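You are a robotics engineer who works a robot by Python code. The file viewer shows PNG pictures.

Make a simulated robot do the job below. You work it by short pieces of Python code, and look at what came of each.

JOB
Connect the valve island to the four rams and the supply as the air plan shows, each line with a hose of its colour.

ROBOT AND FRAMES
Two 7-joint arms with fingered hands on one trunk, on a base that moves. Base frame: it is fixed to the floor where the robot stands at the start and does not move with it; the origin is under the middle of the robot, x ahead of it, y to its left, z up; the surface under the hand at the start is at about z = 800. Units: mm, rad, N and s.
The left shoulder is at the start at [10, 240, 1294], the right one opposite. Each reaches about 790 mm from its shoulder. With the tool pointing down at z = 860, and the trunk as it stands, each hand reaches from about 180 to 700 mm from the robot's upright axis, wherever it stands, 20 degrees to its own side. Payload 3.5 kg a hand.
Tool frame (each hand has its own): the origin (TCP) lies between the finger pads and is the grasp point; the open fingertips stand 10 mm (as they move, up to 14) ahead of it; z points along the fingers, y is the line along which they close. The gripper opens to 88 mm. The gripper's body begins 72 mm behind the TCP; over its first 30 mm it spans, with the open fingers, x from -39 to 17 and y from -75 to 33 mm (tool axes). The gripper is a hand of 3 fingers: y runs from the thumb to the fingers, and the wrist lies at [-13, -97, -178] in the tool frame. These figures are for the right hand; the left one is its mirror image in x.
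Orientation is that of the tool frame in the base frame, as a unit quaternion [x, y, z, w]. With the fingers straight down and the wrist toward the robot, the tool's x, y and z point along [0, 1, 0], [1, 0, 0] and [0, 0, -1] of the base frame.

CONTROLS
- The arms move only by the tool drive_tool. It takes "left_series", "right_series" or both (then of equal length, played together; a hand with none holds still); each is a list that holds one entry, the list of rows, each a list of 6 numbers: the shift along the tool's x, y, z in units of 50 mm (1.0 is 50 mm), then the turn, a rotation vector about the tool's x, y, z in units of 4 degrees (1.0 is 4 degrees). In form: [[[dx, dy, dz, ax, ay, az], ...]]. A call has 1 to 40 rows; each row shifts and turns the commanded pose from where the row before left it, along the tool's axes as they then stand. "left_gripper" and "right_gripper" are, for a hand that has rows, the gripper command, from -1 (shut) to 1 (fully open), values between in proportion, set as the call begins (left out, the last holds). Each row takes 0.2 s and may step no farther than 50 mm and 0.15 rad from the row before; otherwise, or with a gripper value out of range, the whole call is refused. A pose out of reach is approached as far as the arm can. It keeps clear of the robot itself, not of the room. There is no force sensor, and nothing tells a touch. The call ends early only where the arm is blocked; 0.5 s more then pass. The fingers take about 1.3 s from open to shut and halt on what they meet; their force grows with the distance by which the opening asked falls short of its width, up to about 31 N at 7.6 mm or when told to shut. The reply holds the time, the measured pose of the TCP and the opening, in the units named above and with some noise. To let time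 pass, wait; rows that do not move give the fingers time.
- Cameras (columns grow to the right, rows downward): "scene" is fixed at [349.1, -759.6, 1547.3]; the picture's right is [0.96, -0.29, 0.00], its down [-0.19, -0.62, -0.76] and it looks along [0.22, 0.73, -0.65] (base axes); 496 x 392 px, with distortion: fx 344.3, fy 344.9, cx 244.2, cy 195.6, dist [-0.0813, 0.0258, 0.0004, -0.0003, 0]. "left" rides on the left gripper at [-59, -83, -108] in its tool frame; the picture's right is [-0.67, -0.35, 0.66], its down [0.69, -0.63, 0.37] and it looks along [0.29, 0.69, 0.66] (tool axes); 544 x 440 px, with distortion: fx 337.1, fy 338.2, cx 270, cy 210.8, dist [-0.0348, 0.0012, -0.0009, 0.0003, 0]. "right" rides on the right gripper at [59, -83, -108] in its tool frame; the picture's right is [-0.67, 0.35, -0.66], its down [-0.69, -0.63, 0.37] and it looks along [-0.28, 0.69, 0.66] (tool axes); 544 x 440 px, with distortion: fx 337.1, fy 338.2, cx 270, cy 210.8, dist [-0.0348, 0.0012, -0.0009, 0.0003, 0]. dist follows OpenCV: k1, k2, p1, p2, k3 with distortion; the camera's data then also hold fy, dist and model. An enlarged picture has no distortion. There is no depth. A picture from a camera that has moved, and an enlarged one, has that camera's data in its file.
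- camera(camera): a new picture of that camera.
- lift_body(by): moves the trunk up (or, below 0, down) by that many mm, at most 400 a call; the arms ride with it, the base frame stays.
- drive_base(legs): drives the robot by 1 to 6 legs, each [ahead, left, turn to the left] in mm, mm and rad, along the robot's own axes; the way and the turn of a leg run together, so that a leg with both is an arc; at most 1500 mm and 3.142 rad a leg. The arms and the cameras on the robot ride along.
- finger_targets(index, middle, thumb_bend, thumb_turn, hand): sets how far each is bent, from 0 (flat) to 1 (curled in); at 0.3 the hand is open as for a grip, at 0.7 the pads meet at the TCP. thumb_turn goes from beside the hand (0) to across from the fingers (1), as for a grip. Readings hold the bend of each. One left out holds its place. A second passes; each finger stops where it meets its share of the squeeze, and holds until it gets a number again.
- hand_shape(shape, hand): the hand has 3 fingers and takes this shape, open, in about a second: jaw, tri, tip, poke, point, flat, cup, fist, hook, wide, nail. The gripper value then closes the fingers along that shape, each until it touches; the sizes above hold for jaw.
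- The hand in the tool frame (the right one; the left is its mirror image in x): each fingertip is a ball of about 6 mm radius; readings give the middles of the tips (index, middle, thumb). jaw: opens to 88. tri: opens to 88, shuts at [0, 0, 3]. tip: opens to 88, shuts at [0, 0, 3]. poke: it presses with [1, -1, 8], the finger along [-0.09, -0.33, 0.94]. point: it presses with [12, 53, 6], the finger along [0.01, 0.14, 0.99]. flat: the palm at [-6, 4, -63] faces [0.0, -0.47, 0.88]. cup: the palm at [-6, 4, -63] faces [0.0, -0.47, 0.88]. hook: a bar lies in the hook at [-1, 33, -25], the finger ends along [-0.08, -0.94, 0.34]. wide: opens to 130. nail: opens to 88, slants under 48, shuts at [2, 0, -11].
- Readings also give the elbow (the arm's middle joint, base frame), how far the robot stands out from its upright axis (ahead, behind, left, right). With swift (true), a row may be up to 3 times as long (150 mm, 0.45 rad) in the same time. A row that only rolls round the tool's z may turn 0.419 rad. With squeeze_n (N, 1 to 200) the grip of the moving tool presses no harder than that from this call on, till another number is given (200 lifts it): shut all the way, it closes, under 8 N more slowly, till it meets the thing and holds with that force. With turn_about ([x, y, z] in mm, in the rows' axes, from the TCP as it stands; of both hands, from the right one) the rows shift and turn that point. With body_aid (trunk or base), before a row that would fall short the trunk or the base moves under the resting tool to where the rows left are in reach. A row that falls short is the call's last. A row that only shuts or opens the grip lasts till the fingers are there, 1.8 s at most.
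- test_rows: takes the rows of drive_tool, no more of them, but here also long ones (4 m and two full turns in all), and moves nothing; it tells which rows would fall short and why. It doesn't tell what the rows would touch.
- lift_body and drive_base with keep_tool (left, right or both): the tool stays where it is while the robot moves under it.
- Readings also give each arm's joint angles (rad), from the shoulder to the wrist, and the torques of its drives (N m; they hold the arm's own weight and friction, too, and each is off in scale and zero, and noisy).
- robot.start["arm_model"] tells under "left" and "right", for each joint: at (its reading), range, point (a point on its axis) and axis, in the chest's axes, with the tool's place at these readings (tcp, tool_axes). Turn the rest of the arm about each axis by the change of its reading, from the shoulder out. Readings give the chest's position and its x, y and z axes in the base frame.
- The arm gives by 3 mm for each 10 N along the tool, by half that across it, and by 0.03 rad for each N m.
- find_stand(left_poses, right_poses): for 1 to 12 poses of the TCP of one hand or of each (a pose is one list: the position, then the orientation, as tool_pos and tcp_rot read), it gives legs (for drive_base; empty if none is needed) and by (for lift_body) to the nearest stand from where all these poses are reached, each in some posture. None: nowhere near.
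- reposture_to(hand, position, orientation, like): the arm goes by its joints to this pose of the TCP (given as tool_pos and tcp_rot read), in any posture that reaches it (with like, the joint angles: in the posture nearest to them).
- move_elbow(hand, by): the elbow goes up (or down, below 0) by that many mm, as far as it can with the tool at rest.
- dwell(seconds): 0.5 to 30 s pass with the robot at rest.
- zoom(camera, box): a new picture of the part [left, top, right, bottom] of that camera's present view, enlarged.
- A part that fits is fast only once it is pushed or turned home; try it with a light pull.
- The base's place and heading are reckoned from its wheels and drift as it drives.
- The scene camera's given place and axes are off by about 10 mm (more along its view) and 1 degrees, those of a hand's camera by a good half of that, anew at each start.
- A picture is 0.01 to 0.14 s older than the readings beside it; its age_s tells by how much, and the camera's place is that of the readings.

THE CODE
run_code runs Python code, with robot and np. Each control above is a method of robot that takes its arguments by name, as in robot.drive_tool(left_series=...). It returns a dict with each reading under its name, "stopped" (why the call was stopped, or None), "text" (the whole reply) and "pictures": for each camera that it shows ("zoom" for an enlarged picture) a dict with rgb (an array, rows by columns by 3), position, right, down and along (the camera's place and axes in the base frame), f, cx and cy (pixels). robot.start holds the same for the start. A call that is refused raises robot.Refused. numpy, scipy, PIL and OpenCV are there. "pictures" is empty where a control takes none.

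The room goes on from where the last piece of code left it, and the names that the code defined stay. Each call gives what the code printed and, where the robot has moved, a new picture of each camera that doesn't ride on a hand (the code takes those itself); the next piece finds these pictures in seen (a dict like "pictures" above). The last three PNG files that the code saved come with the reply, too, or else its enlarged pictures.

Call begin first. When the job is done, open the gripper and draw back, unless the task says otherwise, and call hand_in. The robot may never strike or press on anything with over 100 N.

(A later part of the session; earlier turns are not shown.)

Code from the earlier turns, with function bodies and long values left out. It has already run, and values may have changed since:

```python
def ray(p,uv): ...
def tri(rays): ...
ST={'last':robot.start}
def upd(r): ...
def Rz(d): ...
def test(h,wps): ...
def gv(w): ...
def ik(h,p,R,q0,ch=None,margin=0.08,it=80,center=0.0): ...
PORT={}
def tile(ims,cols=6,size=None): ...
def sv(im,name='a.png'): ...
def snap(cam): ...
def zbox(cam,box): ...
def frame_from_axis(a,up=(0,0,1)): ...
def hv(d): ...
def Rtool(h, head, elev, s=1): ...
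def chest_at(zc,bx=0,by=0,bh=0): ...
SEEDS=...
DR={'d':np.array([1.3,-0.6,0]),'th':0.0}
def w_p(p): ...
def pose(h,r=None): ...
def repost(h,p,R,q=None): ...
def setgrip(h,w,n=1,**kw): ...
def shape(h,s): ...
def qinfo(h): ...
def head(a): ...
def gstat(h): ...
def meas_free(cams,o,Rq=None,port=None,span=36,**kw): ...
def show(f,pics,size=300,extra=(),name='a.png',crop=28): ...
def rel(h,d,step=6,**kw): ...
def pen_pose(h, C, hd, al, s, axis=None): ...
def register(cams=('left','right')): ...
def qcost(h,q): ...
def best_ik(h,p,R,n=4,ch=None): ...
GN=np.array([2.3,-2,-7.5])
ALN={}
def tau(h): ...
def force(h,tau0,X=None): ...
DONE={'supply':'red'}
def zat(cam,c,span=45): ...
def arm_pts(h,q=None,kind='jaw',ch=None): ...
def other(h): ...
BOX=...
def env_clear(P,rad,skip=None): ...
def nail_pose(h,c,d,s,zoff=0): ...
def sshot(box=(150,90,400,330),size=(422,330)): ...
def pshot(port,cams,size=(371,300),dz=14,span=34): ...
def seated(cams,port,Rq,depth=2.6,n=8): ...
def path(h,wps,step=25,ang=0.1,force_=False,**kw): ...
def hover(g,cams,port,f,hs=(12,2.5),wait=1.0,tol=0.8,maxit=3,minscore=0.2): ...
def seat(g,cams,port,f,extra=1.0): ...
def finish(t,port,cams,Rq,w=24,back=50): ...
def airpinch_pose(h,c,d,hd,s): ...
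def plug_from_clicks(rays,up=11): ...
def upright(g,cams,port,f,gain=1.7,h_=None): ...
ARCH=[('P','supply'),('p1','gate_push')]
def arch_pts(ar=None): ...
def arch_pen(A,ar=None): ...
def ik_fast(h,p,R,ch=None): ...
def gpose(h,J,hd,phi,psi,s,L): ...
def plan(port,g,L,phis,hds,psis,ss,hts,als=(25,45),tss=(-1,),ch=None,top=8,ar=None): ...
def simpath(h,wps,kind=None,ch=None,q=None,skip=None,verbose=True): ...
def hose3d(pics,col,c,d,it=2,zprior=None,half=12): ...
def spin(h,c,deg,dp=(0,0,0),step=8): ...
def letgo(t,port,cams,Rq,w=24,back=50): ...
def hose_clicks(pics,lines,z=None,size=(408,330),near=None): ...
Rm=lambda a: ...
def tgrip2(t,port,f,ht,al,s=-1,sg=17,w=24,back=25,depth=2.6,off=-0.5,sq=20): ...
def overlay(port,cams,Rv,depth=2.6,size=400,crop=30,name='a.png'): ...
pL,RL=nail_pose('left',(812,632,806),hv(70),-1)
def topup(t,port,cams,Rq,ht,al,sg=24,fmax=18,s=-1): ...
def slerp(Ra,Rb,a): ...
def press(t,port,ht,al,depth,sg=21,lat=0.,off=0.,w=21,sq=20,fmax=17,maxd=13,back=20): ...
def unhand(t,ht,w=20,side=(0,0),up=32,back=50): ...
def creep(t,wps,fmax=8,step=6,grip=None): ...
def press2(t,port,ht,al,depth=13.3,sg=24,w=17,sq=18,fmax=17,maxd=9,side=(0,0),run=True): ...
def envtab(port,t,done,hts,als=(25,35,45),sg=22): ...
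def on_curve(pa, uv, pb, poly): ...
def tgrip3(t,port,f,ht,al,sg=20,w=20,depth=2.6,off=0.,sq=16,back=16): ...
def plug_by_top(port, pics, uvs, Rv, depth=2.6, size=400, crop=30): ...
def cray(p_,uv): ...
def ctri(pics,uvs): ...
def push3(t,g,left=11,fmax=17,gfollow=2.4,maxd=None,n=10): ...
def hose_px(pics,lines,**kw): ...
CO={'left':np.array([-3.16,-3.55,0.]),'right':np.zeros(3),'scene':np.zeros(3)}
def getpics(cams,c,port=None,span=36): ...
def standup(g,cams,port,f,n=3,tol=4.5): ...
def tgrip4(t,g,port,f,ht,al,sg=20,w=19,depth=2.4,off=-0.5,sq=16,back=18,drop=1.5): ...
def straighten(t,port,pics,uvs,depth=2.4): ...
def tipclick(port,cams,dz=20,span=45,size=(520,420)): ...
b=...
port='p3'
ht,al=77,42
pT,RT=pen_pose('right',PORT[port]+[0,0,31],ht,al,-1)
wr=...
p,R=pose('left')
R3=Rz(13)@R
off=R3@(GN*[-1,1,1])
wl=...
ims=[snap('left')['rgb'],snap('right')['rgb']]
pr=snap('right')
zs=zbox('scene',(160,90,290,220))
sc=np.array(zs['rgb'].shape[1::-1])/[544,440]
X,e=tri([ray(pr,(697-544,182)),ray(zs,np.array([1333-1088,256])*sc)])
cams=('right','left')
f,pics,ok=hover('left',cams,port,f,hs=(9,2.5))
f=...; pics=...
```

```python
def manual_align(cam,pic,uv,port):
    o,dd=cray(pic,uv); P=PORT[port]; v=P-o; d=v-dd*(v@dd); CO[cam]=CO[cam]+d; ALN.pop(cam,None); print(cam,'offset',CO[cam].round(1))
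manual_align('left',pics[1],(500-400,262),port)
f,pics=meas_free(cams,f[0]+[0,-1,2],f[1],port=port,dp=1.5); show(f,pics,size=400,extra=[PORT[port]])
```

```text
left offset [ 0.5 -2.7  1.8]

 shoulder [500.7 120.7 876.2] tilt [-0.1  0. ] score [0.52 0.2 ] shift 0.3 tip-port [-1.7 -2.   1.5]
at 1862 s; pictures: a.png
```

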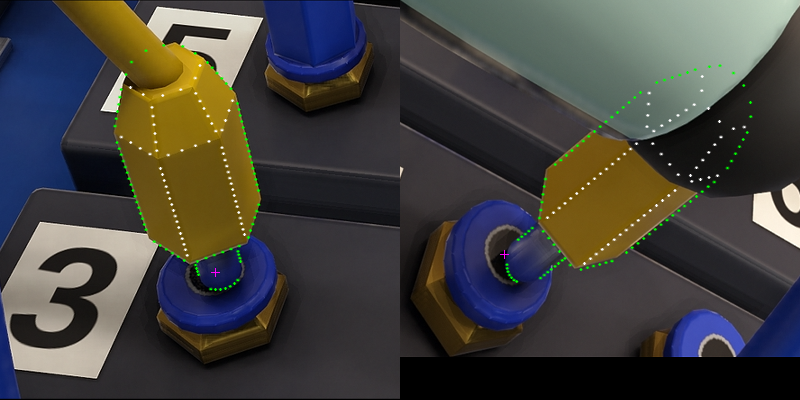

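```python
rel('left',[1.5,1.8,0],step=2); rel('left',[0,0,-3.3],step=1.5); upd(robot.dwell(seconds=0.6))
f,pics=meas_free(cams,PORT[port]+[0,0,12],f[1],port=port,dp=1.5); show(f,pics,size=400,extra=[PORT[port]])
```

```text
shoulder [502.9 121.9 873.7] tilt [-1.1  2.8] score [0.47 0.23] shift 1.0 tip-port [ 0.2 -0.1 -1. ]
at 1864 s; pictures: scene, a.png
```

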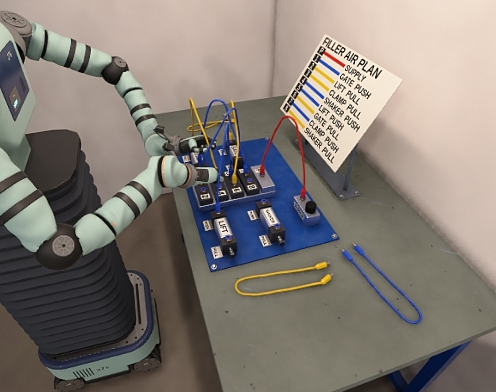

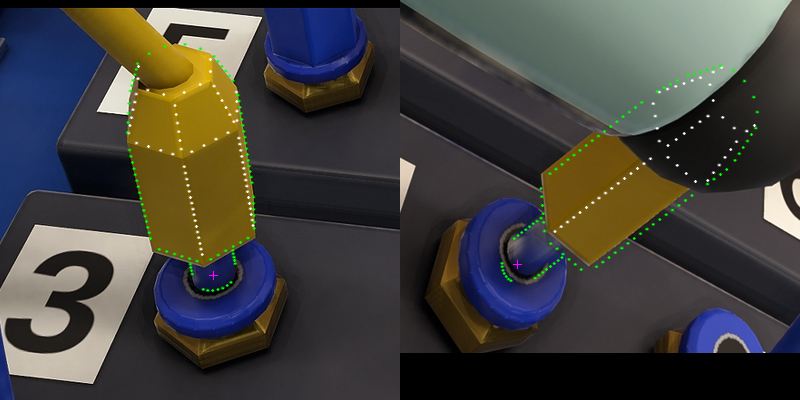

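```python
simpath('right',[(pT,RT),(pT-[0,0,14],RT)],skip=port)
rel('left',[0,0.8,-0.8])
ST['tf']=tau('right'); creep('right',[(pT-hv(ht)*35+[0,0,12],RT)],fmax=8,grip=gv(20))
tgrip4('right','left',port,f,ht,al,sg=21,w=17,off=-1.0,drop=1.0)
Rv=frame_from_axis((0,0,-1),f[1][:,1]); pics=overlay(port,cams,Rv)
```

```text
right [env,arch,arm,sign,|q6|] [[8, 6, 26, 270, 84], [3, 2, 30, 271, 79]] q [ 0.5   0.34 -0.66  1.42  0.48 -0.79  1.54] elbow [ 153. -158. 1025.]
F [ 0. -0. -0.] err [-0.8  1.   0.7]; 
F [-0.6 -0.5  0.4] h [ 4.1 -6.7 -0.5] lat [ 14.7  14.1 -17.4] z [ 4.4 -5.8  1.3]
w 8.1 tips [[6.4, 10.0, 2.4], [-9.2, 9.7, 4.7], [0.7, -8.5, 1.7]] gap 6.4 [-1.  -1.3  1.2]
at 1873 s; pictures: scene, a.png
```

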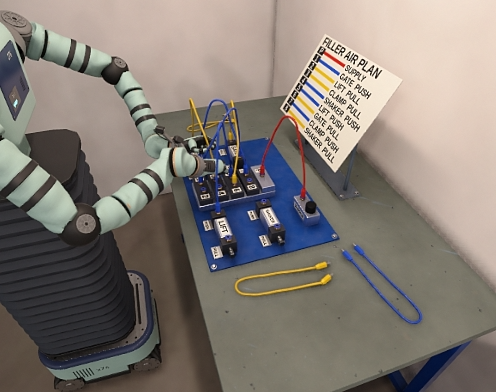

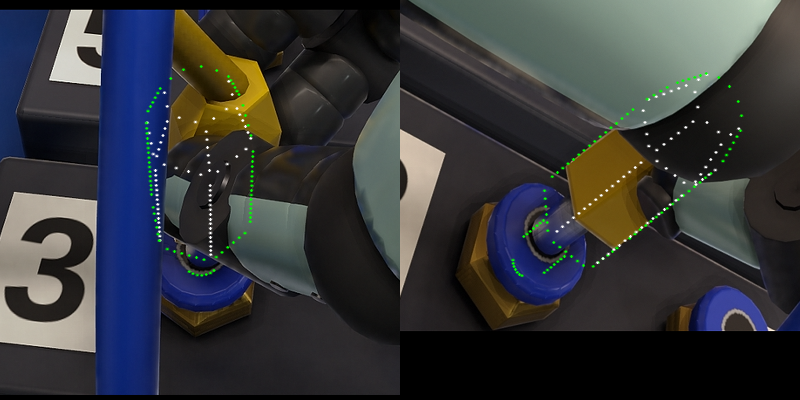

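```python
rel('right',hv(100)*1.6+[0,0,-1.5],step=1.5); rel('right',hv(100)*1.6+[0,0,-1.5],step=1.5); print(force('right',ST['t0']).round(1))
push3('right','left',left=10)
unhand('right',ht,w=17,up=22,back=55)
fs,pics=seated(cams,port,Rv,depth=13.8); show(fs,pics,size=400)
```

```text
[ 1.8 -1.6  2.7]
-0.9 mm 5.2 N; -3.7 mm 8.0 N; -5.7 mm 9.8 N; -10.4 mm 10.3 N; -11.8 mm 17.0 N; -14.2 mm 19.3 N; [-2. -3. 19.] w 9.0 tips [[6.2, 10.3, 2.9], [-10.7, 9.9, 4.3], [2.7, -8.8, 2.2]] gap 6.9
tip-port [ -0.7  -0.2 -12. ] tilt [-0.1 -0.1] score [0.46 0.19]
at 1884 s; pictures: scene, a.png
```

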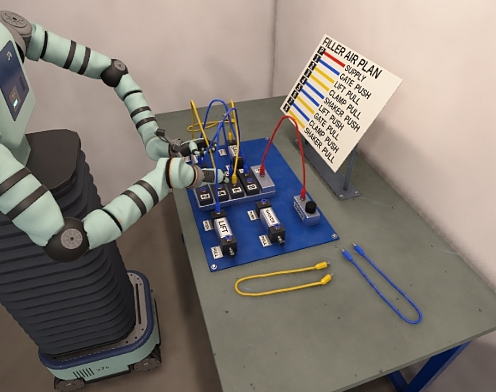

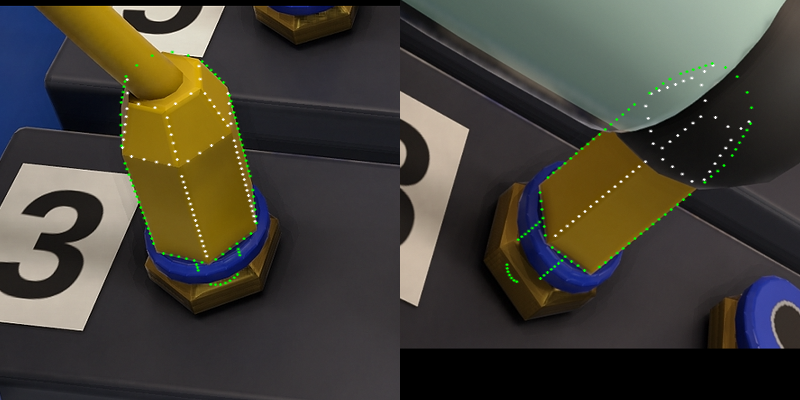

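```python
import inspect
DONE['p3']='yellow'
if ('p3','clamp_pull') not in ARCH: ARCH.append(('p3','clamp_pull'))
CO['left']=np.zeros(3)
print(DONE, ARCH, CO)
```

```text
{'supply': 'red', 'P': 'red', 'gate_push': 'blue', 'p1': 'blue', 'gate_pull': 'yellow', 'p6': 'yellow', 'clamp_push': 'blue', 'p7': 'blue', 'p5': 'blue', 'lift_push': 'blue', 'clamp_pull': 'yellow', 'p3': 'yellow'} [('P', 'supply'), ('p1', 'gate_push'), ('p6', 'gate_pull'), ('clamp_push', 'p7'), ('p5', 'lift_push'), ('p3', 'clamp_pull')] {'left': array([0., 0., 0.]), 'right': array([0., 0., 0.]), 'scene': array([0., 0., 0.])}
at 1884 s; pictures: none, as the robot has not moved
```

```python
print(pose('left'),pose('right'),gstat('left'),gstat('right'),DR)
ims=[snap(c)['rgb'] for c in ('scene','left','right')]
sv(tile(ims,cols=3))
```

```text
(array([499.717, 140.737, 948.5  ]), array([[ 0.048,  0.903,  0.427],
       [-0.059,  0.429, -0.901],
       [-0.997,  0.018,  0.074]])) (array([489.232,  67.349, 900.8  ]), array([[ 0.172,  0.974,  0.15 ],
       [ 0.721, -0.228,  0.654],
       [ 0.671, -0.005, -0.742]])) w 0.0 tips [[-2.9, 3.2, -9.6], [6.9, -2.4, -48.8], [-2.1, -9.8, -10.6]] gap -1.8 w 15.4 tips [[5.5, 14.2, 2.8], [-9.4, 13.6, 3.2], [0.3, -14.7, 3.0]] gap 16.6 {'d': array([-1.929,  0.681,  0.   ]), 'th': np.float64(-0.06636713960141613)}
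at 1884 s; pictures: a.png
```

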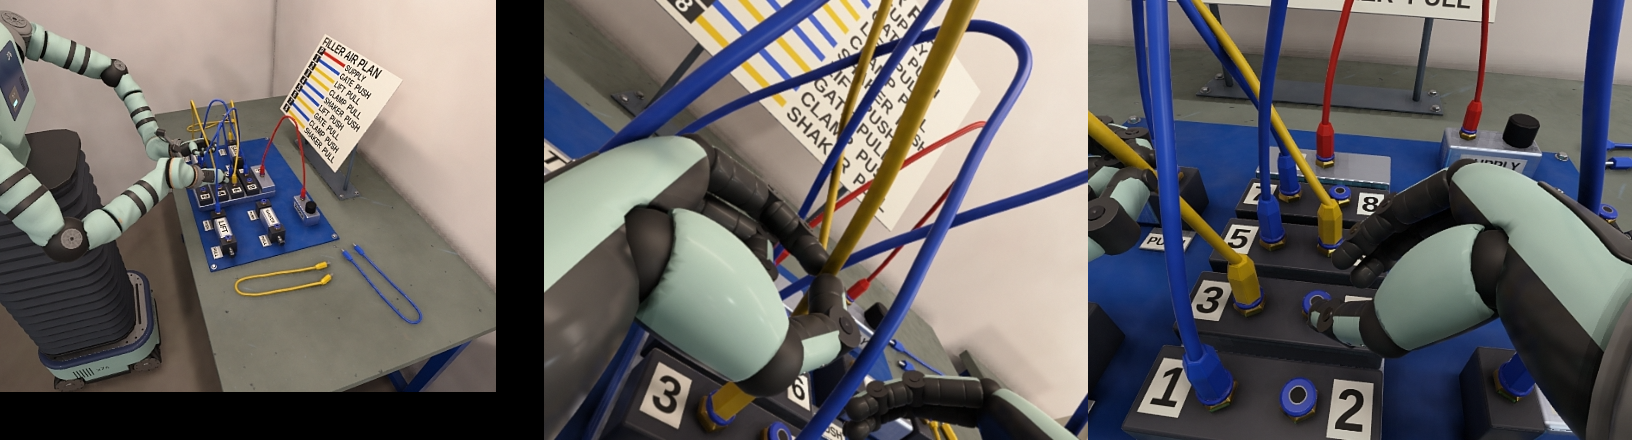

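```python
setgrip('left',26,n=3); print(gstat('left'))
p,R=pose('left'); print(p,head(R[:,2]))
wps=[(p-R[:,2]*25,R),(np.array([465,160,960.]),R),(np.array([420,175,975.]),R),(np.array([400,215,990.]),R)]
simpath('left',wps)
ims=[snap(c)['rgb'] for c in ('scene','left','right')]
sv(tile(ims,cols=3))
```

```text
w 25.9 tips [[-1.8, 18.7, -11.2], [6.9, -3.3, -40.3], [-0.4, -19.2, -11.0]] gap 14.9
[499.117 140.938 948.7  ] -64.78185783257547
left [env,arch,arm,sign,|q6|] [[23, -12, 74, 291, 121], [33, -9, 86, 308, 125], [54, 2, 93, 343, 133], [78, 43, 114, 377, 139]] q [ 0.94  0.79 -1.81  1.82 -0.72 -1.4  -2.  ] elbow [ 204.  553. 1146.]
at 1886 s; pictures: scene, a.png
```

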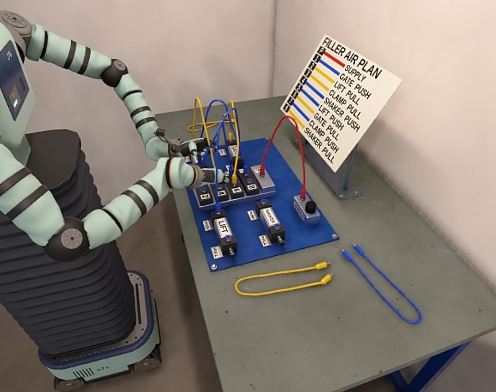

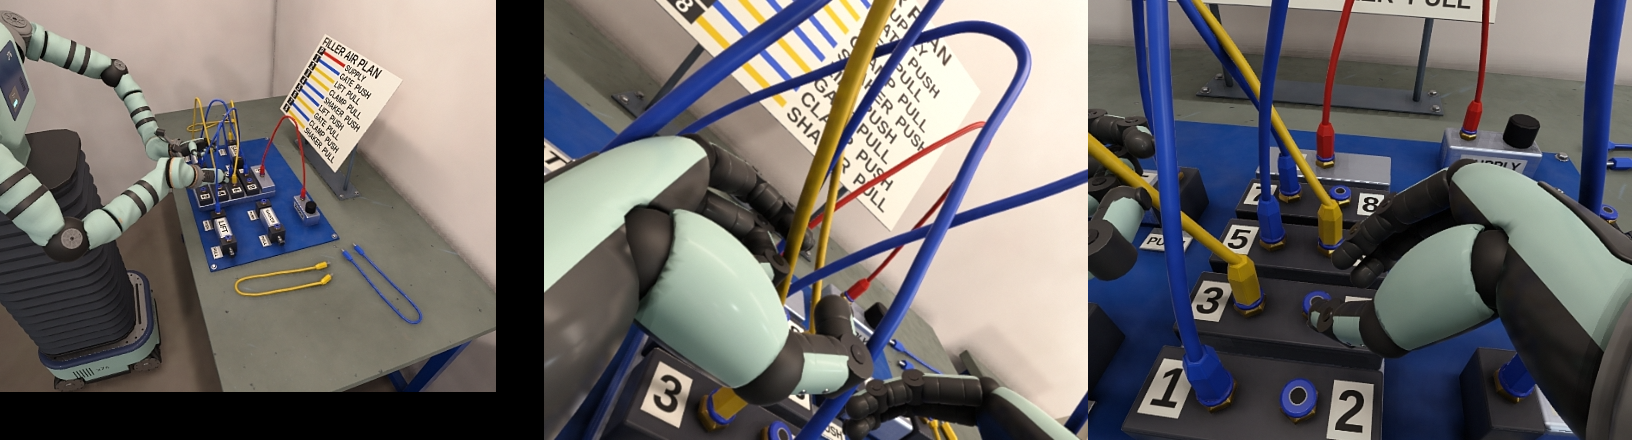

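```python
p,R=pose('left'); ST['tf']=tau('left')
creep('left',[(p-R[:,2]*15,R),(p-R[:,2]*30+[-6,0,0],R)],fmax=8,step=6)
print(pose('left')[0])
ims=[zbox('scene',(130,80,290,208))['rgb'],snap('left')['rgb'],snap('right')['rgb']]
sv(tile(ims,cols=3,size=(544,440)))
```

```text
F [ 0. -0.  1.] err [0.5 1.9 0.8]; F [ 0. -0.  0.] err [ 0.2 -0.  -0.5]; 
[480.149 168.06  947.1  ]
at 1888 s; pictures: scene, a.png
```

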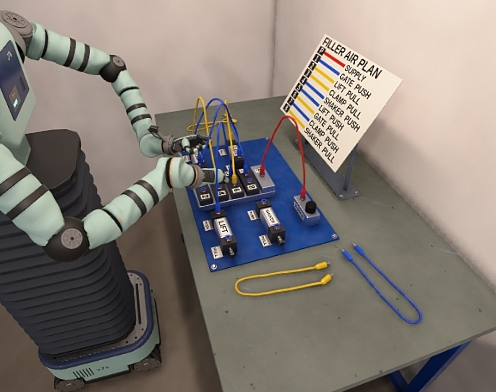

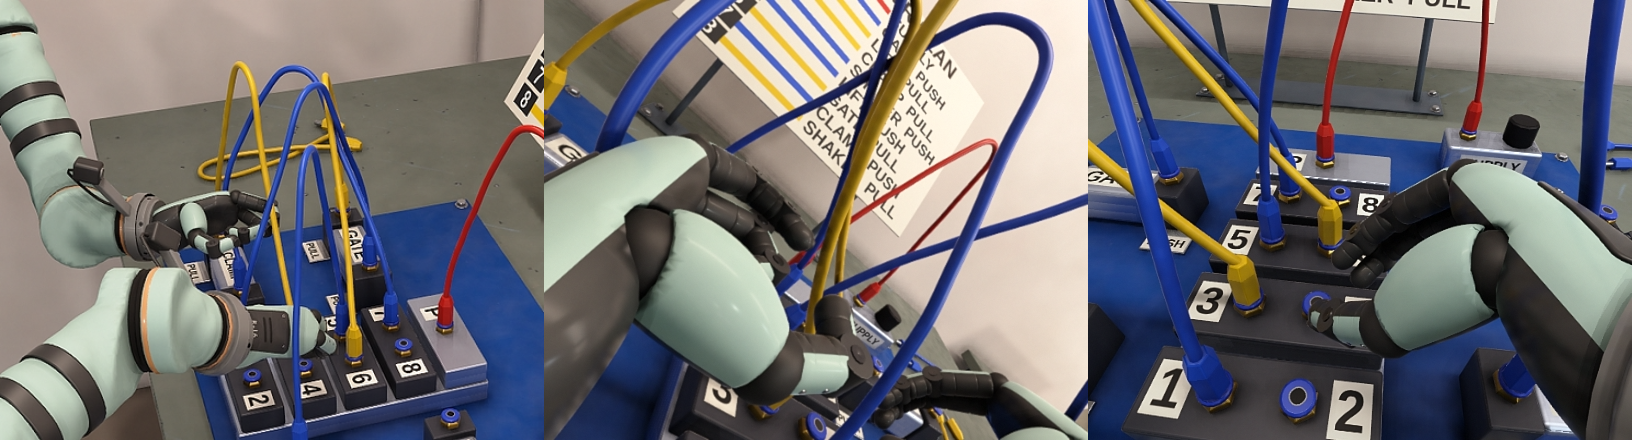

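```python
p,R=pose('left'); ST['tf']=tau('left')
wps=[(np.array([462,176,955.]),R),(np.array([435,182,965.]),R),(np.array([400,205,985.]),R)]
simpath('left',wps)
creep('left',wps,fmax=9,step=8)
print(pose('left')[0])
ims=[zbox('scene',(130,80,290,208))['rgb'],snap('left')['rgb'],zat('right',PORT['p3']+[0,0,10],30)['rgb']]
sv(tile(ims,cols=3,size=(544,440)))
```

```text
left [env,arch,arm,sign,|q6|] [[32, -5, 96, 313, 128], [47, 0, 107, 336, 133], [68, 35, 114, 368, 139]] q [ 0.95  0.75 -1.82  1.79 -0.7  -1.43 -1.98] elbow [ 209.  542. 1142.]
F [ 0.  0. -0.] err [ 0.6 -2.7 -0.3]; F [ 1.  0. -0.] err [-0.8  0.3 -0.5]; F [ 3. -1. -0.] err [ 1.7  0.2 -0.3]; 
[398.291 204.754 985.3  ]
at 1892 s; pictures: scene, a.png
```

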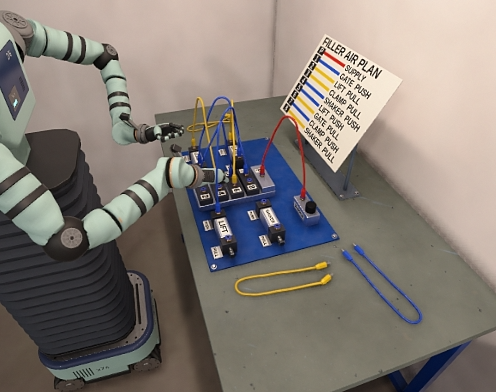

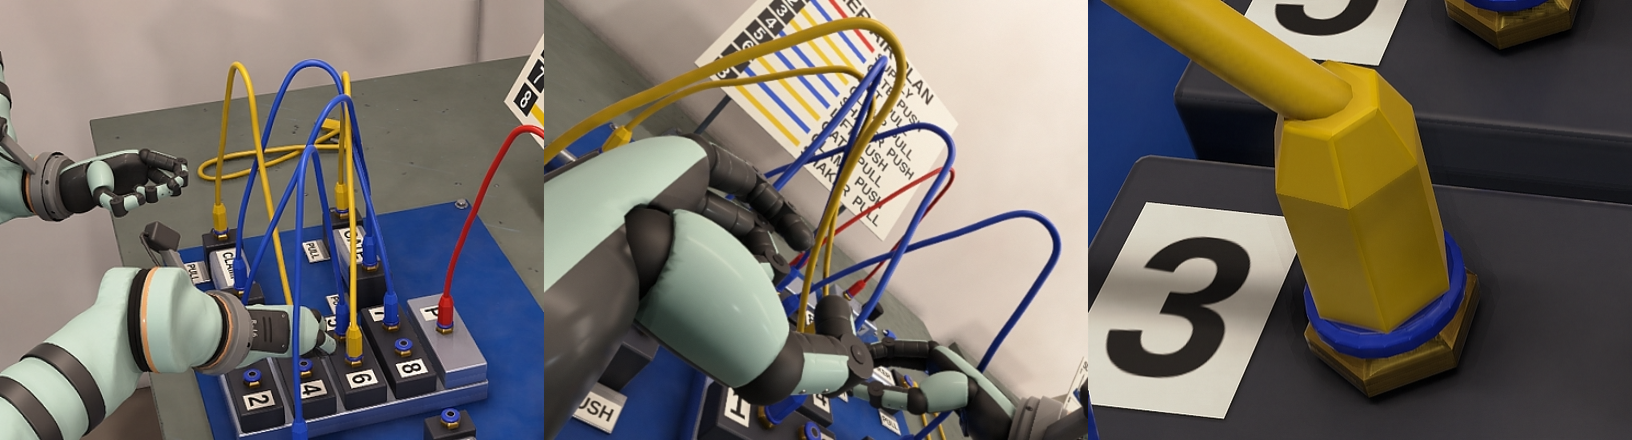

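```python
ims=[]; pshot('p3',('right','left'),size=(408,330),span=24)
ok=press2('right','p3',77,38); print(ok)
pshot('p3',('right','left'),size=(408,330),span=24)
sv(tile(ims,cols=4))
```

```text
env 5 4
F [-1. -1.  1.] err [0.9 0.3 1.4]; F [-2. -2.  1.] err [-0.2  0.4 -1.7]; F [-4. -4.  3.] err [0.3 0.9 2.5]; 
w 2.0 tips [[4.5, 7.1, 3.3], [-9.4, 7.3, 3.8], [0.6, -10.1, 3.5]] gap 5.3 [ 0.6  1.7 -0.3] [ 0.7 -0.4  2. ]
1.7 mm 7.8 N; 1.1 mm 10.4 N; 0.4 mm 17.5 N; w 2.5 tips [[4.5, 7.1, 3.3], [-9.4, 7.3, 3.8], [1.5, -10.1, 3.3]] gap 5.3
True
at 1904 s; pictures: scene, a.png
```

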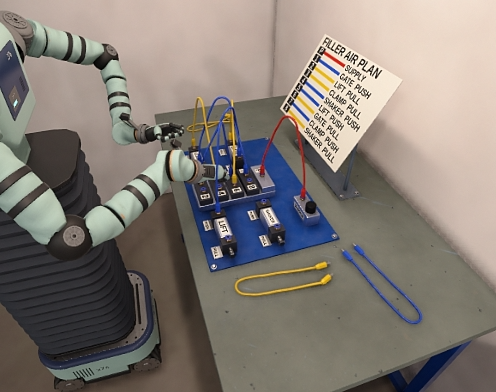

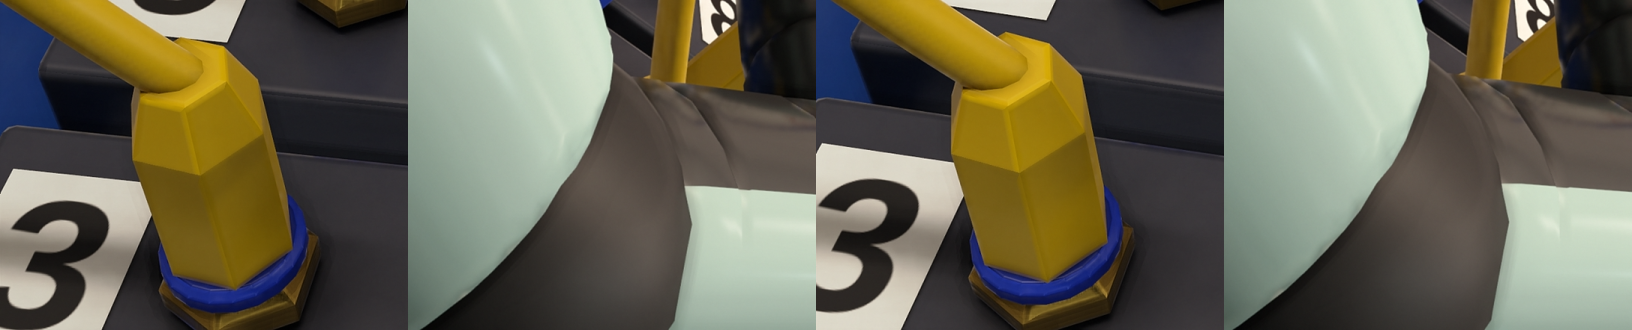

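```python
p,R=pose('right'); print(p,PORT['supply'],BOX)
wps=[(np.array([440,40,930.]),R),(np.array([405,20,945.]),R),(np.array([395,-50,1010.]),R)]
simpath('right',wps); ST['tf']=tau('right')
creep('right',wps,fmax=10,step=10)
for port,t,done,hts in [('p4','left',[],(-45,-30,-15,0,15,30,45)),('p4','right',[],(30,45,60,75,90,105)),('p8','right',[],(45,60,75,90,105,120,135)),('p8','right',['p4','shaker_push'],(45,60,75,90,105,120,135)),('p2','right',['p4'],(0,15,30,45,60,75,90,105)),('p2','left',['p4'],(-60,-45,-30,-15,0,15,30))]:
    envtab(port,t,done,hts)
ims=[zbox('scene',(130,80,380,280))['rgb'],snap('left')['rgb'],snap('right')['rgb']]
sv(tile(ims,cols=3,size=(544,440)))
```

```text
[489.226  62.249 911.3  ] [737.682 -31.479 856.773] [(459, 501, -146, -10, 846), (599, 641, -141, -5, 846), (447, 489, 214, 350, 846), (587, 629, 218, 354, 846), (425, 680, 45, 165, 850), (718, 758, -105, -15, 846), (724, 754, -86, -56, 872), (400, 790, -185, 395, 805), (360, 1100, -560, 760, 800)]
right [env,arch,arm,sign,|q6|] [[51, -11, 128, 307, 100], [56, 15, 153, 350, 107], [82, 44, 180, 374, 108]] q [ 0.19  0.99 -0.38  2.2   0.96 -1.08  1.63] elbow [  60. -333. 1105.]
F [ 2.  1. -1.] err [ 1.3 -0.4 -1.2]; F [ 4.  3. -1.] err [ 0.  -0.7  0.3]; F [ 5.  5. -2.] err [-0.3 -0.3 -0.9]; 
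p4 left [] 25 -45:7/-0 -30:4/-6 -15:3/-9 0:4/-7 15:7/-1 30:12/6 45:18/13
p4 left [] 35 -45:5/-3 -30:2/-9 -15:1/-11 0:3/-6 15:7/1 30:12/8 45:18/14
p4 left [] 45 -45:2/-5 -30:-1/-11 -15:-1/-11 0:2/-5 15:7/2 30:13/8 45:17/14
p4 right [] 25 30:15/8 45:21/15 60:20/16 75:14/9 90:9/3 105:7/0
p4 right [] 35 30:16/11 45:21/17 60:21/18 75:14/10 90:9/4 105:6/-0
p4 right [] 45 30:17/8 45:21/16 60:21/17 75:15/12 90:9/5 105:5/-0
p8 right [] 25 45:19/14 60:15/8 75:13/5 90:13/6 105:14/9 120:11/5 135:10/4
p8 right [] 35 45:16/11 60:12/6 75:11/4 90:13/6 105:14/10 120:10/5 135:9/3
p8 right [] 45 45:14/6 60:10/4 75:9/3 90:12/7 105:14/11 120:9/5 135:7/2
p8 right ['p4', 'shaker_push'] 25 45:19/14 60:15/8 75:13/5 90:13/6 105:14/9 120:11/5 135:10/4
p8 right ['p4', 'shaker_push'] 35 45:16/11 60:12/6 75:11/4 90:13/6 105:14/10 120:10/5 135:9/3
p8 right ['p4', 'shaker_push'] 45 45:14/6 60:10/4 75:9/3 90:12/7 105:14/11 120:9/5 135:7/2
p2 right ['p4'] 25 0:8/-3 15:10/2 30:15/8 45:21/15 60:20/16 75:14/9 90:9/3 105:7/0
p2 right ['p4'] 35 0:7/-3 15:11/3 30:16/11 45:21/18 60:21/18 75:14/10 90:9/4 105:6/-0
p2 right ['p4'] 45 0:6/-2 15:11/5 30:17/13 45:21/17 60:21/17 75:15/12 90:9/5 105:5/-0
p2 left ['p4'] 25 -60:12/7 -45:7/-0 -30:4/-6 -15:3/-9 0:4/-7 15:7/-1 30:12/6
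p2 left ['p4'] 35 -60:10/5 -45:5/-3 -30:2/-9 -15:1/-11 0:3/-6 15:7/1 30:12/8
p2 left ['p4'] 45 -60:7/3 -45:2/-5 -30:-1/-11 -15:-1/-11 0:2/-5 15:7/2 30:13/10
at 1910 s; pictures: scene, a.png
```

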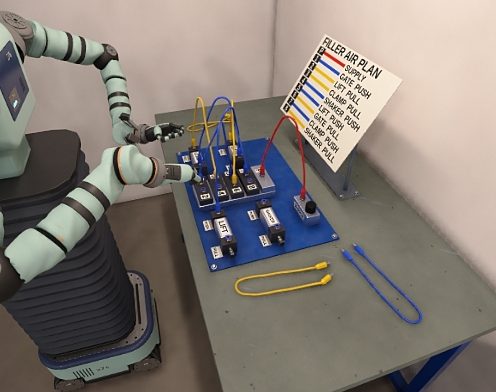

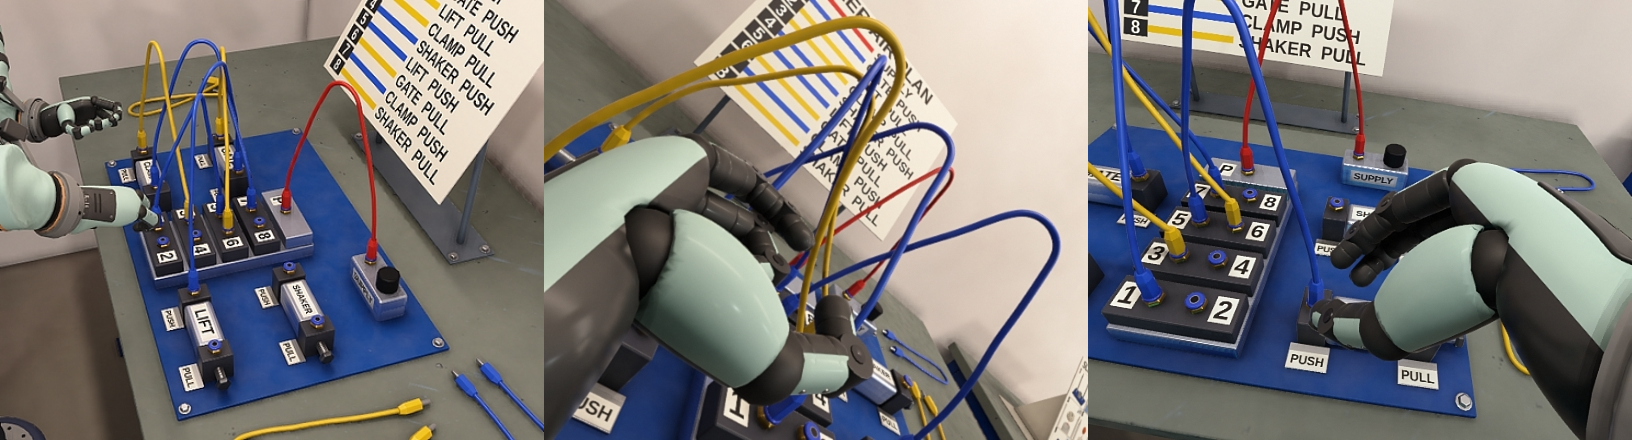

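```python
print({k:v for k,v in ST['last'].items() if k not in('pictures','text')})
import time
t0=time.time()
for name,done,ar in [('order2',['p4'],ARCH),('order1',['p4','p8','shaker_pull'],ARCH+[('p8','shaker_pull')])]:
    sav=dict(DONE); DONE.update({k:'x' for k in done})
    for by in (-100,-250):
        print(name,by)
        plan('shaker_push','right',70,(90,),(240,255,270,285,300,315),(0,),(1,-1),(-60,-45,-30,-15,0,15,30),als=(30,42),ch=chest_at(1272,0,by),top=3,ar=ar)
    DONE.clear(); DONE.update(sav)
print(time.time()-t0)
```

```text
{'stopped': None, 'clock': 1910.1, 'left_tool_pos': [400.7, 201.5, 985.6], 'left_tcp_rot': [0.371, 0.573, -0.386, 0.621], 'left_grip_width': 25.9, 'left_shape': 'nail', 'left_bend': [0.7, 0.93, 0.5, 1.0], 'left_fingertips': [[-1.8, 18.7, -11.2], [6.9, -3.3, -40.3], [-0.4, -19.2, -11.0]], 'left_joint angles': [0.958, 0.747, -1.824, 1.806, -0.688, -1.429, -2.0], 'left_joint torques': [11.5, 3.7, 3.58, 2.41, -0.27, -0.55, 0.0], 'left_elbow': [210.9, 539.2, 1144.1], 'right_tool_pos': [397.4, -50.6, 1010.9], 'right_tcp_rot': [0.738, 0.59, 0.257, -0.202], 'right_grip_width': 17.3, 'right_shape': 'jaw', 'right_bend': [0.62, 0.62, 0.62, 1.0], 'right_fingertips': [[5.7, 14.3, 2.5], [-9.1, 15.2, 3.5], [-0.5, -14.8, 2.4]], 'right_joint angles': [0.194, 1.004, -0.382, 2.204, 0.941, -1.07, 1.649], 'right_joint torques': [6.61, 6.39, 4.78, 2.89, -0.15, 0.31, 0.0], 'right_elbow': [60.0, -337.1, 1110.8], "right joints allow a turn about the tool's z of": [1.047, -0.524], 'trunk travel left (down, up)': [-347.0, 107.0], 'robot x, y, heading': [-41.9, 147.9, 0.018], 'stands out': [479.0, 251.0, 462.0, 564.0], 'chest position': [-57.7, 147.5, 1271.6], 'chest axes': [[0.9992, 0.0223, -0.034], [-0.0223, 0.9998, 0.0006], [0.034, 0.0002, 0.9994]]}
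order2 -100
2.41 G (90, 255, 0, -1) q0.67 env37 arch0/70 T (-60, 42, -1) q0.31 env29 arch14/-5 gap 16
3.81 G (90, 240, 0, -1) q0.53 env39 arch0/38 T (-60, 42, -1) q0.31 env29 arch14/-5 gap 3
4.37 G (90, 255, 0, -1) q0.67 env37 arch0/70 T (-45, 42, -1) q0.29 env29 arch40/-24 gap 3
order2 -250
order1 -100
2.55 G (90, 255, 0, -1) q0.67 env37 arch7/-4 T (-60, 42, -1) q0.31 env29 arch15/-5 gap 16
3.9 G (90, 240, 0, -1) q0.53 env39 arch5/0 T (-60, 42, -1) q0.31 env29 arch15/-5 gap 3
4.5 G (90, 255, 0, -1) q0.67 env37 arch7/-4 T (-45, 42, -1) q0.29 env29 arch40/-24 gap 3
order1 -250
6.940261363983154
at 1910 s; pictures: none, as the robot has not moved
```

```python
t0=time.time()
sav=dict(DONE)
for port,done,ar,hds,hts in [('shaker_push',['p4'],ARCH,(105,120,135,150,165,180,195,210,225),(60,75,90,105,120,135)),
                             ('p4',['shaker_push'],ARCH,(105,120,135,150,165,180,195),(45,60,75))]:
    DONE.update({k:'x' for k in done})
    for L in (60,110):
      for by in (0,-150):
        print(port,'L',L,'by',by)
        plan(port,'left',L,(90,65),hds,(0,),(-1,),hts,als=(28,42),ch=chest_at(1272,-20,by),top=3,ar=ar)
    DONE.clear(); DONE.update(sav)
print(time.time()-t0)
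```

```text
shaker_push L 60 by 0
3.11 G (90, 135, 0, -1) q0.43 env17 arch27/-11 T (90, 42, -1) q0.60 env28 arch0/41 gap 12
4.22 G (90, 135, 0, -1) q0.43 env17 arch27/-11 T (105, 28, -1) q0.82 env30 arch0/38 gap 5
4.37 G (90, 135, 0, -1) q0.43 env17 arch27/-11 T (75, 42, -1) q0.57 env28 arch0/23 gap 2
shaker_push L 60 by -150
shaker_push L 110 by 0
2.63 G (90, 120, 0, -1) q0.30 env48 arch19/-16 T (90, 42, -1) q0.60 env28 arch0/41 gap 14
2.72 G (90, 105, 0, -1) q0.40 env43 arch103/-32 T (90, 42, -1) q0.60 env28 arch0/41 gap 27
3.74 G (90, 105, 0, -1) q0.40 env43 arch103/-32 T (105, 28, -1) q0.82 env30 arch0/38 gap 19
shaker_push L 110 by -150
p4 L 60 by 0
2.09 G (90, 105, 0, -1) q0.21 env28 arch23/-8 T (75, 42, -1) q0.38 env11 arch0/11 gap 16
2.54 G (90, 120, 0, -1) q0.16 env23 arch22/-11 T (75, 42, -1) q0.38 env11 arch0/11 gap 12
2.65 G (90, 105, 0, -1) q0.21 env28 arch23/-8 T (60, 42, -1) q0.42 env19 arch0/16 gap 12
p4 L 60 by -150
3.23 G (90, 105, 0, -1) q0.33 env28 arch23/-8 T (75, 42, -1) q1.40 env11 arch0/11 gap 16
3.6 G (90, 120, 0, -1) q0.20 env23 arch22/-11 T (75, 42, -1) q1.40 env11 arch0/11 gap 12
4.74 G (90, 135, 0, -1) q0.15 env23 arch15/-5 T (75, 42, -1) q1.40 env11 arch0/11 gap 2
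p4 L 110 by 0
2.43 G (90, 105, 0, -1) q0.23 env70 arch25/-8 T (75, 42, -1) q0.38 env11 arch0/11 gap 14
3.68 G (90, 120, 0, -1) q0.18 env70 arch25/-15 T (75, 42, -1) q0.38 env11 arch0/11 gap 3
3.77 G (90, 105, 0, -1) q0.23 env70 arch25/-8 T (60, 42, -1) q0.42 env19 arch0/16 gap 3
p4 L 110 by -150
3.53 G (90, 105, 0, -1) q0.31 env70 arch25/-8 T (75, 42, -1) q1.40 env11 arch0/11 gap 14
4.78 G (90, 120, 0, -1) q0.25 env70 arch25/-15 T (75, 42, -1) q1.40 env11 arch0/11 gap 3
5.01 G (65, 105, 0, -1) q0.26 env91 arch9/-5 T (75, 42, -1) q1.40 env11 arch0/11 gap 0
12.461552381515503
at 1910 s; pictures: none, as the robot has not moved
```

```python
sav=dict(DONE); DONE.update({'p4':'x'})
for (bx,by,bh) in [(0,-200,15),(0,-280,25),(20,-350,35),(40,-420,45)]:
    print(bx,by,bh)
    plan('shaker_push','right',70,(90,),(270,285,300,315,330),(0,),(1,-1),(-45,-30,-15,0,15,30),als=(30,42),ch=chest_at(1250,bx,by,bh),top=3,ar=ARCH)
DONE.clear(); DONE.update(sav)
def planapex(port,g,us,hts,als,ch,ar=None,top=5,zt=258):
    t=other(g); res=[]; G={}; T={}
    for u in us:
        for s in (1,-1):
            p,R=nail_pose(g,PORT[port]+hv(u)*21+[0,0,zt],hv(u),s); b=ik_fast(g,p,R,ch)
            if b: A=arm_pts(g,b[1],'nail',ch); G[u,s]=(b,A,arch_pen(A,ar))
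    for ht in hts:
        for al in als:
            p,R=pen_pose(t,PORT[port]+[0,0,32],ht,al,-1); b=ik_fast(t,p,R,ch)
            if b: A=arm_pts(t,b[1],'jaw',ch); T[ht,al]=(b,A,env_clear(A[0][1:]-[0,0,14],A[1][1:],port),arch_pen(A,ar))
    print(' G',{k:'q%.2f a%d/%d'%(v[0][0],v[2][0],v[2][1]) for k,v in G.items()})
    print(' T',{k:'q%.2f e%d a%d/%d'%(v[0][0],v[2],v[3][0],v[3][1]) for k,v in T.items()})
    return G,T
for ch in [(1292,0,60,0),(1292,0,-40,0)]:
    print('p4',ch); planapex('p4','left',(-30,),(45,60,75),(28,40),chest_at(*ch))
DONE.update({'p4':'x','shaker_push':'x'})
for ch in [(1292,60,80,0),(1292,60,-40,0),(1292,60,-150,20)]:
    print('p8',ch); planapex('p8','left',(-30,0,150),(75,90,105,120,135,150),(28,40),chest_at(*ch),ar=ARCH+[('p4','shaker_push')])
DONE.clear(); DONE.update(sav)
```

```text
0 -200 15
2.67 G (90, 270, 0, -1) q0.44 env56 arch0/61 T (-45, 42, -1) q0.37 env29 arch40/-24 gap 16
4.05 G (90, 270, 0, -1) q0.44 env56 arch0/61 T (-30, 42, -1) q0.41 env30 arch28/-23 gap 3
4.41 G (90, 270, 0, -1) q0.44 env56 arch0/61 T (-15, 42, -1) q0.73 env30 arch2/4 gap -1
0 -280 25
3.0 G (90, 270, 0, -1) q0.42 env56 arch0/61 T (-45, 42, -1) q0.73 env29 arch40/-24 gap 16
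4.23 G (90, 270, 0, -1) q0.42 env56 arch0/61 T (-30, 42, -1) q0.62 env30 arch28/-23 gap 3
4.52 G (90, 270, 0, -1) q0.42 env56 arch0/61 T (-15, 42, -1) q0.85 env30 arch2/4 gap -1
20 -350 35
40 -420 45
p4 (1292, 0, 60, 0)
 G {(-30, -1): 'q0.35 a0/8'}
 T {(45, 28): 'q0.48 e16 a0/10', (45, 40): 'q0.49 e15 a0/16', (60, 28): 'q0.28 e16 a0/22', (60, 40): 'q0.31 e18 a0/18', (75, 28): 'q0.23 e9 a0/17', (75, 40): 'q0.30 e11 a0/13'}
p4 (1292, 0, -40, 0)
 G {(-30, 1): 'q1.63 a0/8', (-30, -1): 'q0.36 a0/8'}
 T {(45, 28): 'q1.07 e16 a0/10', (45, 40): 'q1.06 e15 a0/16', (60, 28): 'q0.62 e16 a0/22', (60, 40): 'q0.59 e18 a0/18', (75, 28): 'q0.46 e9 a0/17', (75, 40): 'q0.48 e11 a0/13'}
p8 (1292, 60, 80, 0)
 G {(-30, 1): 'q1.38 a0/37', (0, -1): 'q0.22 a0/53', (150, 1): 'q0.36 a0/30'}
 T {(75, 28): 'q0.25 e4 a84/-40', (75, 40): 'q0.33 e3 a56/-31', (90, 28): 'q0.34 e5 a55/-28', (90, 40): 'q0.41 e6 a27/-12', (105, 28): 'q0.33 e8 a34/-13', (105, 40): 'q0.37 e10 a20/-7', (120, 28): 'q0.33 e4 a48/-33', (120, 40): 'q0.37 e5 a31/-25', (135, 28): 'q0.42 e3 a48/-33'}
p8 (1292, 60, -40, 0)
 G {(-30, 1): 'q0.95 a0/37', (-30, -1): 'q0.66 a0/40', (0, 1): 'q1.21 a0/53', (0, -1): 'q0.14 a0/53', (150, 1): 'q0.40 a0/30', (150, -1): 'q1.40 a0/30'}
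 T {(75, 28): 'q0.59 e4 a84/-40', (75, 40): 'q0.62 e3 a56/-31', (90, 28): 'q0.59 e5 a55/-28', (90, 40): 'q0.72 e6 a27/-12', (105, 28): 'q0.69 e9 a34/-13', (105, 40): 'q0.83 e10 a20/-8', (120, 28): 'q0.97 e4 a48/-33'}
p8 (1292, 60, -150, 20)
 G {(-30, 1): 'q0.40 a0/37', (150, -1): 'q0.47 a0/30'}
 T {(75, 28): 'q0.48 e4 a84/-40', (75, 40): 'q0.49 e3 a56/-31', (90, 28): 'q0.41 e5 a55/-28', (90, 40): 'q0.49 e6 a27/-12', (105, 28): 'q0.45 e9 a34/-13', (105, 40): 'q0.62 e10 a20/-8', (120, 28): 'q0.55 e4 a48/-33', (120, 40): 'q0.65 e5 a31/-25', (135, 28): 'q0.90 e3 a48/-33'}
at 1910 s; pictures: none, as the robot has not moved
```

```python
_ikf=ik_fast
def ik_fast(h,p,R,ch=None):
    best=None
    for q0 in (SEEDS[0],np.array([1.1,0.6,-1.9,1.7,-0.5,-1.4,-2.0]),np.array([0.9,0.5,-0.6,1.6,1.2,-2.0,1.8]),np.array([1.25,1.1,-2.25,1.7,-1.2,-1.35,-1.3]),np.array([0.2,1.0,-0.4,2.0,0.9,-1.1,1.6])):
        q,ok=ik(h,p,R,q0,ch,it=35)
        if ok and q[5]<0:
            c=qcost(h,q)+0.3*(q[1]-0.7)**2
            if best is None or c<best[0]: best=(c,q)
            if c<0.35: break
    return best
t0=time.time()
sav=dict(DONE); DONE.update({'p4':'x'})
for (bx,by,bh) in [(60,-130,0),(50,-220,18),(50,-300,30),(50,-380,45)]:
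  for L in (80,130):
    print(bx,by,bh,'L',L)
    plan('shaker_push','right',L,(90,70),(255,270,285,300,315),(0,),(-1,),(-30,-15,0,15),als=(25,40),ch=chest_at(1250,bx,by,bh),top=2,ar=ARCH)
DONE.clear(); DONE.update(sav); print(time.time()-t0)
```

```text
60 -130 0 L 80
2.48 G (90, 285, 0, -1) q0.54 env56 arch0/49 T (-30, 40, -1) q0.35 env30 arch25/-19 gap 16
3.35 G (90, 285, 0, -1) q0.54 env56 arch0/49 T (-15, 40, -1) q0.33 env30 arch3/6 gap 6
60 -130 0 L 130
3.86 G (70, 300, 0, -1) q0.50 env132 arch0/51 T (-30, 40, -1) q0.35 env30 arch25/-19 gap 4
4.05 G (90, 285, 0, -1) q0.41 env105 arch0/48 T (-30, 40, -1) q0.35 env30 arch25/-19 gap 2
50 -220 18 L 80
1.68 G (90, 300, 0, -1) q0.55 env53 arch0/42 T (-30, 40, -1) q0.32 env30 arch25/-19 gap 22
2.24 G (90, 285, 0, -1) q0.35 env56 arch0/49 T (-30, 40, -1) q0.32 env30 arch25/-19 gap 16
50 -220 18 L 130
2.62 G (70, 315, 0, -1) q0.40 env131 arch0/48 T (-30, 40, -1) q0.32 env30 arch25/-19 gap 13
2.76 G (90, 300, 0, -1) q0.33 env103 arch0/39 T (-30, 40, -1) q0.32 env30 arch25/-19 gap 11
50 -300 30 L 80
1.66 G (90, 300, 0, -1) q0.40 env53 arch0/42 T (-30, 40, -1) q0.45 env30 arch25/-19 gap 22
2.13 G (90, 300, 0, -1) q0.40 env53 arch0/42 T (-15, 40, -1) q0.57 env30 arch1/6 gap 16
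50 -300 30 L 130
2.7 G (70, 315, 0, -1) q0.35 env131 arch0/48 T (-30, 40, -1) q0.45 env30 arch25/-19 gap 13
2.86 G (90, 300, 0, -1) q0.31 env103 arch0/39 T (-30, 40, -1) q0.45 env30 arch25/-19 gap 12
50 -380 45 L 80
50 -380 45 L 130
6.7509965896606445
at 1910 s; pictures: none, as the robot has not moved
```

```python
p,R=pose('left')
wps=[(np.array([350,250,1020.]),R),(np.array([340,300,1220.]),R)]
simpath('left',wps); path('left',wps,step=30)
p,R=pose('right'); path('right',[(np.array([385,-110,1060.]),R)],step=30)
Rv_=Rtool('left',90,90,-1); pL=np.array([330,330,1220.])
b=best_ik('left',pL,Rv_,n=6); print(b)
repost('left',pL,Rv_,b[1]); print(pose('left')[0],qinfo('left'))
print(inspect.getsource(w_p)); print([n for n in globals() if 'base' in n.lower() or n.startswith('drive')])
```

```text
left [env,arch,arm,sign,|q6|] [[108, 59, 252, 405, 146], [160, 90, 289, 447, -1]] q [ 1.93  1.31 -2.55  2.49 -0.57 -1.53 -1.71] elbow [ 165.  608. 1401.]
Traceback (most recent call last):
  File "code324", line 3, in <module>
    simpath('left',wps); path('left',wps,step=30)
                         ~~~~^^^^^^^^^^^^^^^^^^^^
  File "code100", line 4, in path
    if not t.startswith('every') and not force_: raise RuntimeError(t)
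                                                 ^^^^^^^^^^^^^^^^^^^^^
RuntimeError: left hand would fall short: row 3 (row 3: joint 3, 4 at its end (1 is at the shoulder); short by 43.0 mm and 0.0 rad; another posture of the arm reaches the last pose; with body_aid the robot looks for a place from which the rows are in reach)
at 1910 s; pictures: scene
```

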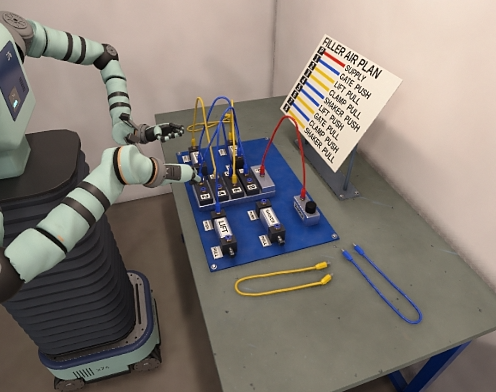

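```python
p,R=pose('left'); Rv_=Rtool('left',90,90,-1)
for cand in [[(np.array([370,260,1020.]),R),(np.array([375,330,1110.]),slerp(R,Rv_,0.5)),(np.array([380,340,1200.]),Rv_)],
             [(np.array([370,260,1020.]),R),(np.array([380,340,1120.]),R),(np.array([420,380,1200.]),R)]]:
    simpath('left',cand); print(test('left',cand)[:200])
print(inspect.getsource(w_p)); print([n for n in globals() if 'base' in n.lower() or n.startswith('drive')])
```

```text
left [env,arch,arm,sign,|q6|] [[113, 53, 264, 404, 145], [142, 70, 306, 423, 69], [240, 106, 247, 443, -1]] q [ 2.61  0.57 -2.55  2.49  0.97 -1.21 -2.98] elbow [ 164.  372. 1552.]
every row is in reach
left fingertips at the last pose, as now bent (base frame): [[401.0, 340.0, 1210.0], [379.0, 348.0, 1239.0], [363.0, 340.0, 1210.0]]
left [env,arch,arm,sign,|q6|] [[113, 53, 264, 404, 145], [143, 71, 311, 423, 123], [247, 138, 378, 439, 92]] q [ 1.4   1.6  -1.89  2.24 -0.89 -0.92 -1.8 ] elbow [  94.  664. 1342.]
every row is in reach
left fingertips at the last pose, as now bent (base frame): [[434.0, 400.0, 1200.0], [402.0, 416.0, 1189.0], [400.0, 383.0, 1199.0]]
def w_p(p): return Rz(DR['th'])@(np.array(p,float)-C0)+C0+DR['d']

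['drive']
at 1910 s; pictures: scene
```

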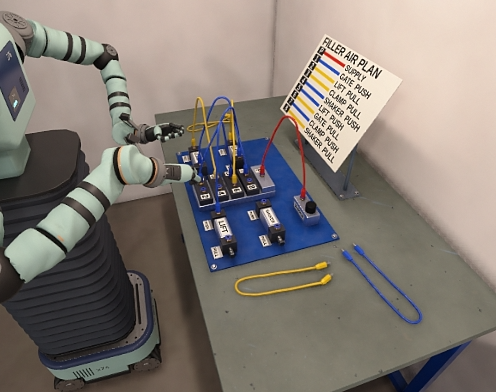

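```python
p,R=pose('left')
path('left',[(np.array([370,260,1020.]),R),(np.array([380,340,1120.]),R),(np.array([420,400,1210.]),R)],step=30)
p,R=pose('right'); path('right',[(np.array([385,-110,1060.]),R)],step=30)
pL=np.array([370,430,1220.]); b=best_ik('left',pL,Rv_,n=6); print(b)
repost('left',pL,Rv_,b[1]); print(pose('left')[0],qinfo('left'))
def basepose():
    x,y,h=ST['last']['robot x, y, heading']; p=w_p([x,y,0]); return p[0],p[1],np.degrees(h)+DR['th']
def base_to(x,y,hd=0,**kw):
    bx,by,bh=basepose(); legs=[]
    d=Rz(-bh)@np.array([x-bx,y-by,0]); 
    if np.linalg.norm(d)>2: legs.append([float(d[0]),float(d[1]),0.0])
    if abs(hd-bh)>0.5: legs.append([0.0,0.0,float(np.radians(hd-bh))])
    r=upd(robot.drive_base(legs=legs,**kw)); print('stopped',r['stopped'],np.round(basepose(),1)); return r
print(basepose())
```

```text
(np.float64(0.48561626057477814), array([ 0.825,  1.2  , -0.206,  2.212,  1.963, -2.197,  1.656]), array([ 139.144,  643.682, 1242.266]))
[ 370.652  430.087 1219.7  ] left q [ 0.86  1.25 -0.25  2.22  1.96 -2.14  1.65] margin 0.29 elbow [137.1, 647.3, 1253.8]
(np.float64(-43.77345540066895), np.float64(149.26646433500554), np.float64(0.9649568916340655))
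at 1918 s; pictures: scene
```

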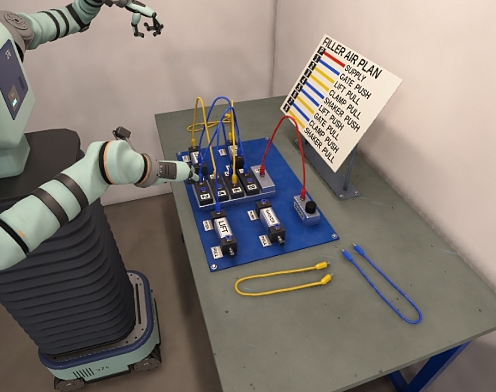

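```python
base_to(-40,-60,0); base_to(85,-60,0)
register(('right',))
envtab('supply','right',[],(15,30,45,60,75,90),sg=13)
for ht in (30,45,60,75):
    for al in (30,40):
        p_,R_=pen_pose('right',PORT['supply']+[0,0,24],ht,al,-1); b=ik_fast('right',p_,R_)
        print(ht,al,None if b is None else (round(b[0],2),b[1].round(2)))
ims=[snap('right')['rgb'],snap('left')['rgb'],zat('right',PORT['supply']+[0,0,10],24)['rgb']]
sv(tile(ims,cols=3,size=(544,440)))
```

```text
stopped None [-38.2 -56.6   0.4]
stopped None [ 85.  -58.4   0.6]
right 1 [-0.8  1.7]; drift {'d': array([-1.137, -1.05 ,  0.   ]), 'th': np.float64(-0.06636713960141613)} rms 0.0
supply right [] 25 15:9/-5 30:9/-5 45:9/-5 60:10/-3 75:12/2 90:13/8
supply right [] 35 15:8/-6 30:8/-6 45:8/-6 60:8/-6 75:10/-1 90:13/6
supply right [] 45 15:6/-8 30:6/-8 45:6/-8 60:6/-8 75:8/-3 90:12/3
30 30 None
30 40 None
45 30 None
45 40 (np.float64(0.92), array([ 1.02, -0.09, -0.81,  0.49,  0.02, -0.88,  2.47]))
60 30 (np.float64(0.83), array([ 1.08, -0.05, -0.82,  0.45,  0.33, -0.78,  1.94]))
60 40 (np.float64(0.74), array([ 0.95,  0.01, -0.75,  0.62,  0.15, -0.67,  2.02]))
75 30 (np.float64(0.9), array([ 1.07,  0.01, -0.79,  0.45,  0.6 , -0.6 ,  1.39]))
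75 40 (np.float64(0.99), array([ 0.99,  0.06, -0.76,  0.54,  0.63, -0.44,  1.34]))
at 1922 s; pictures: scene, a.png
```

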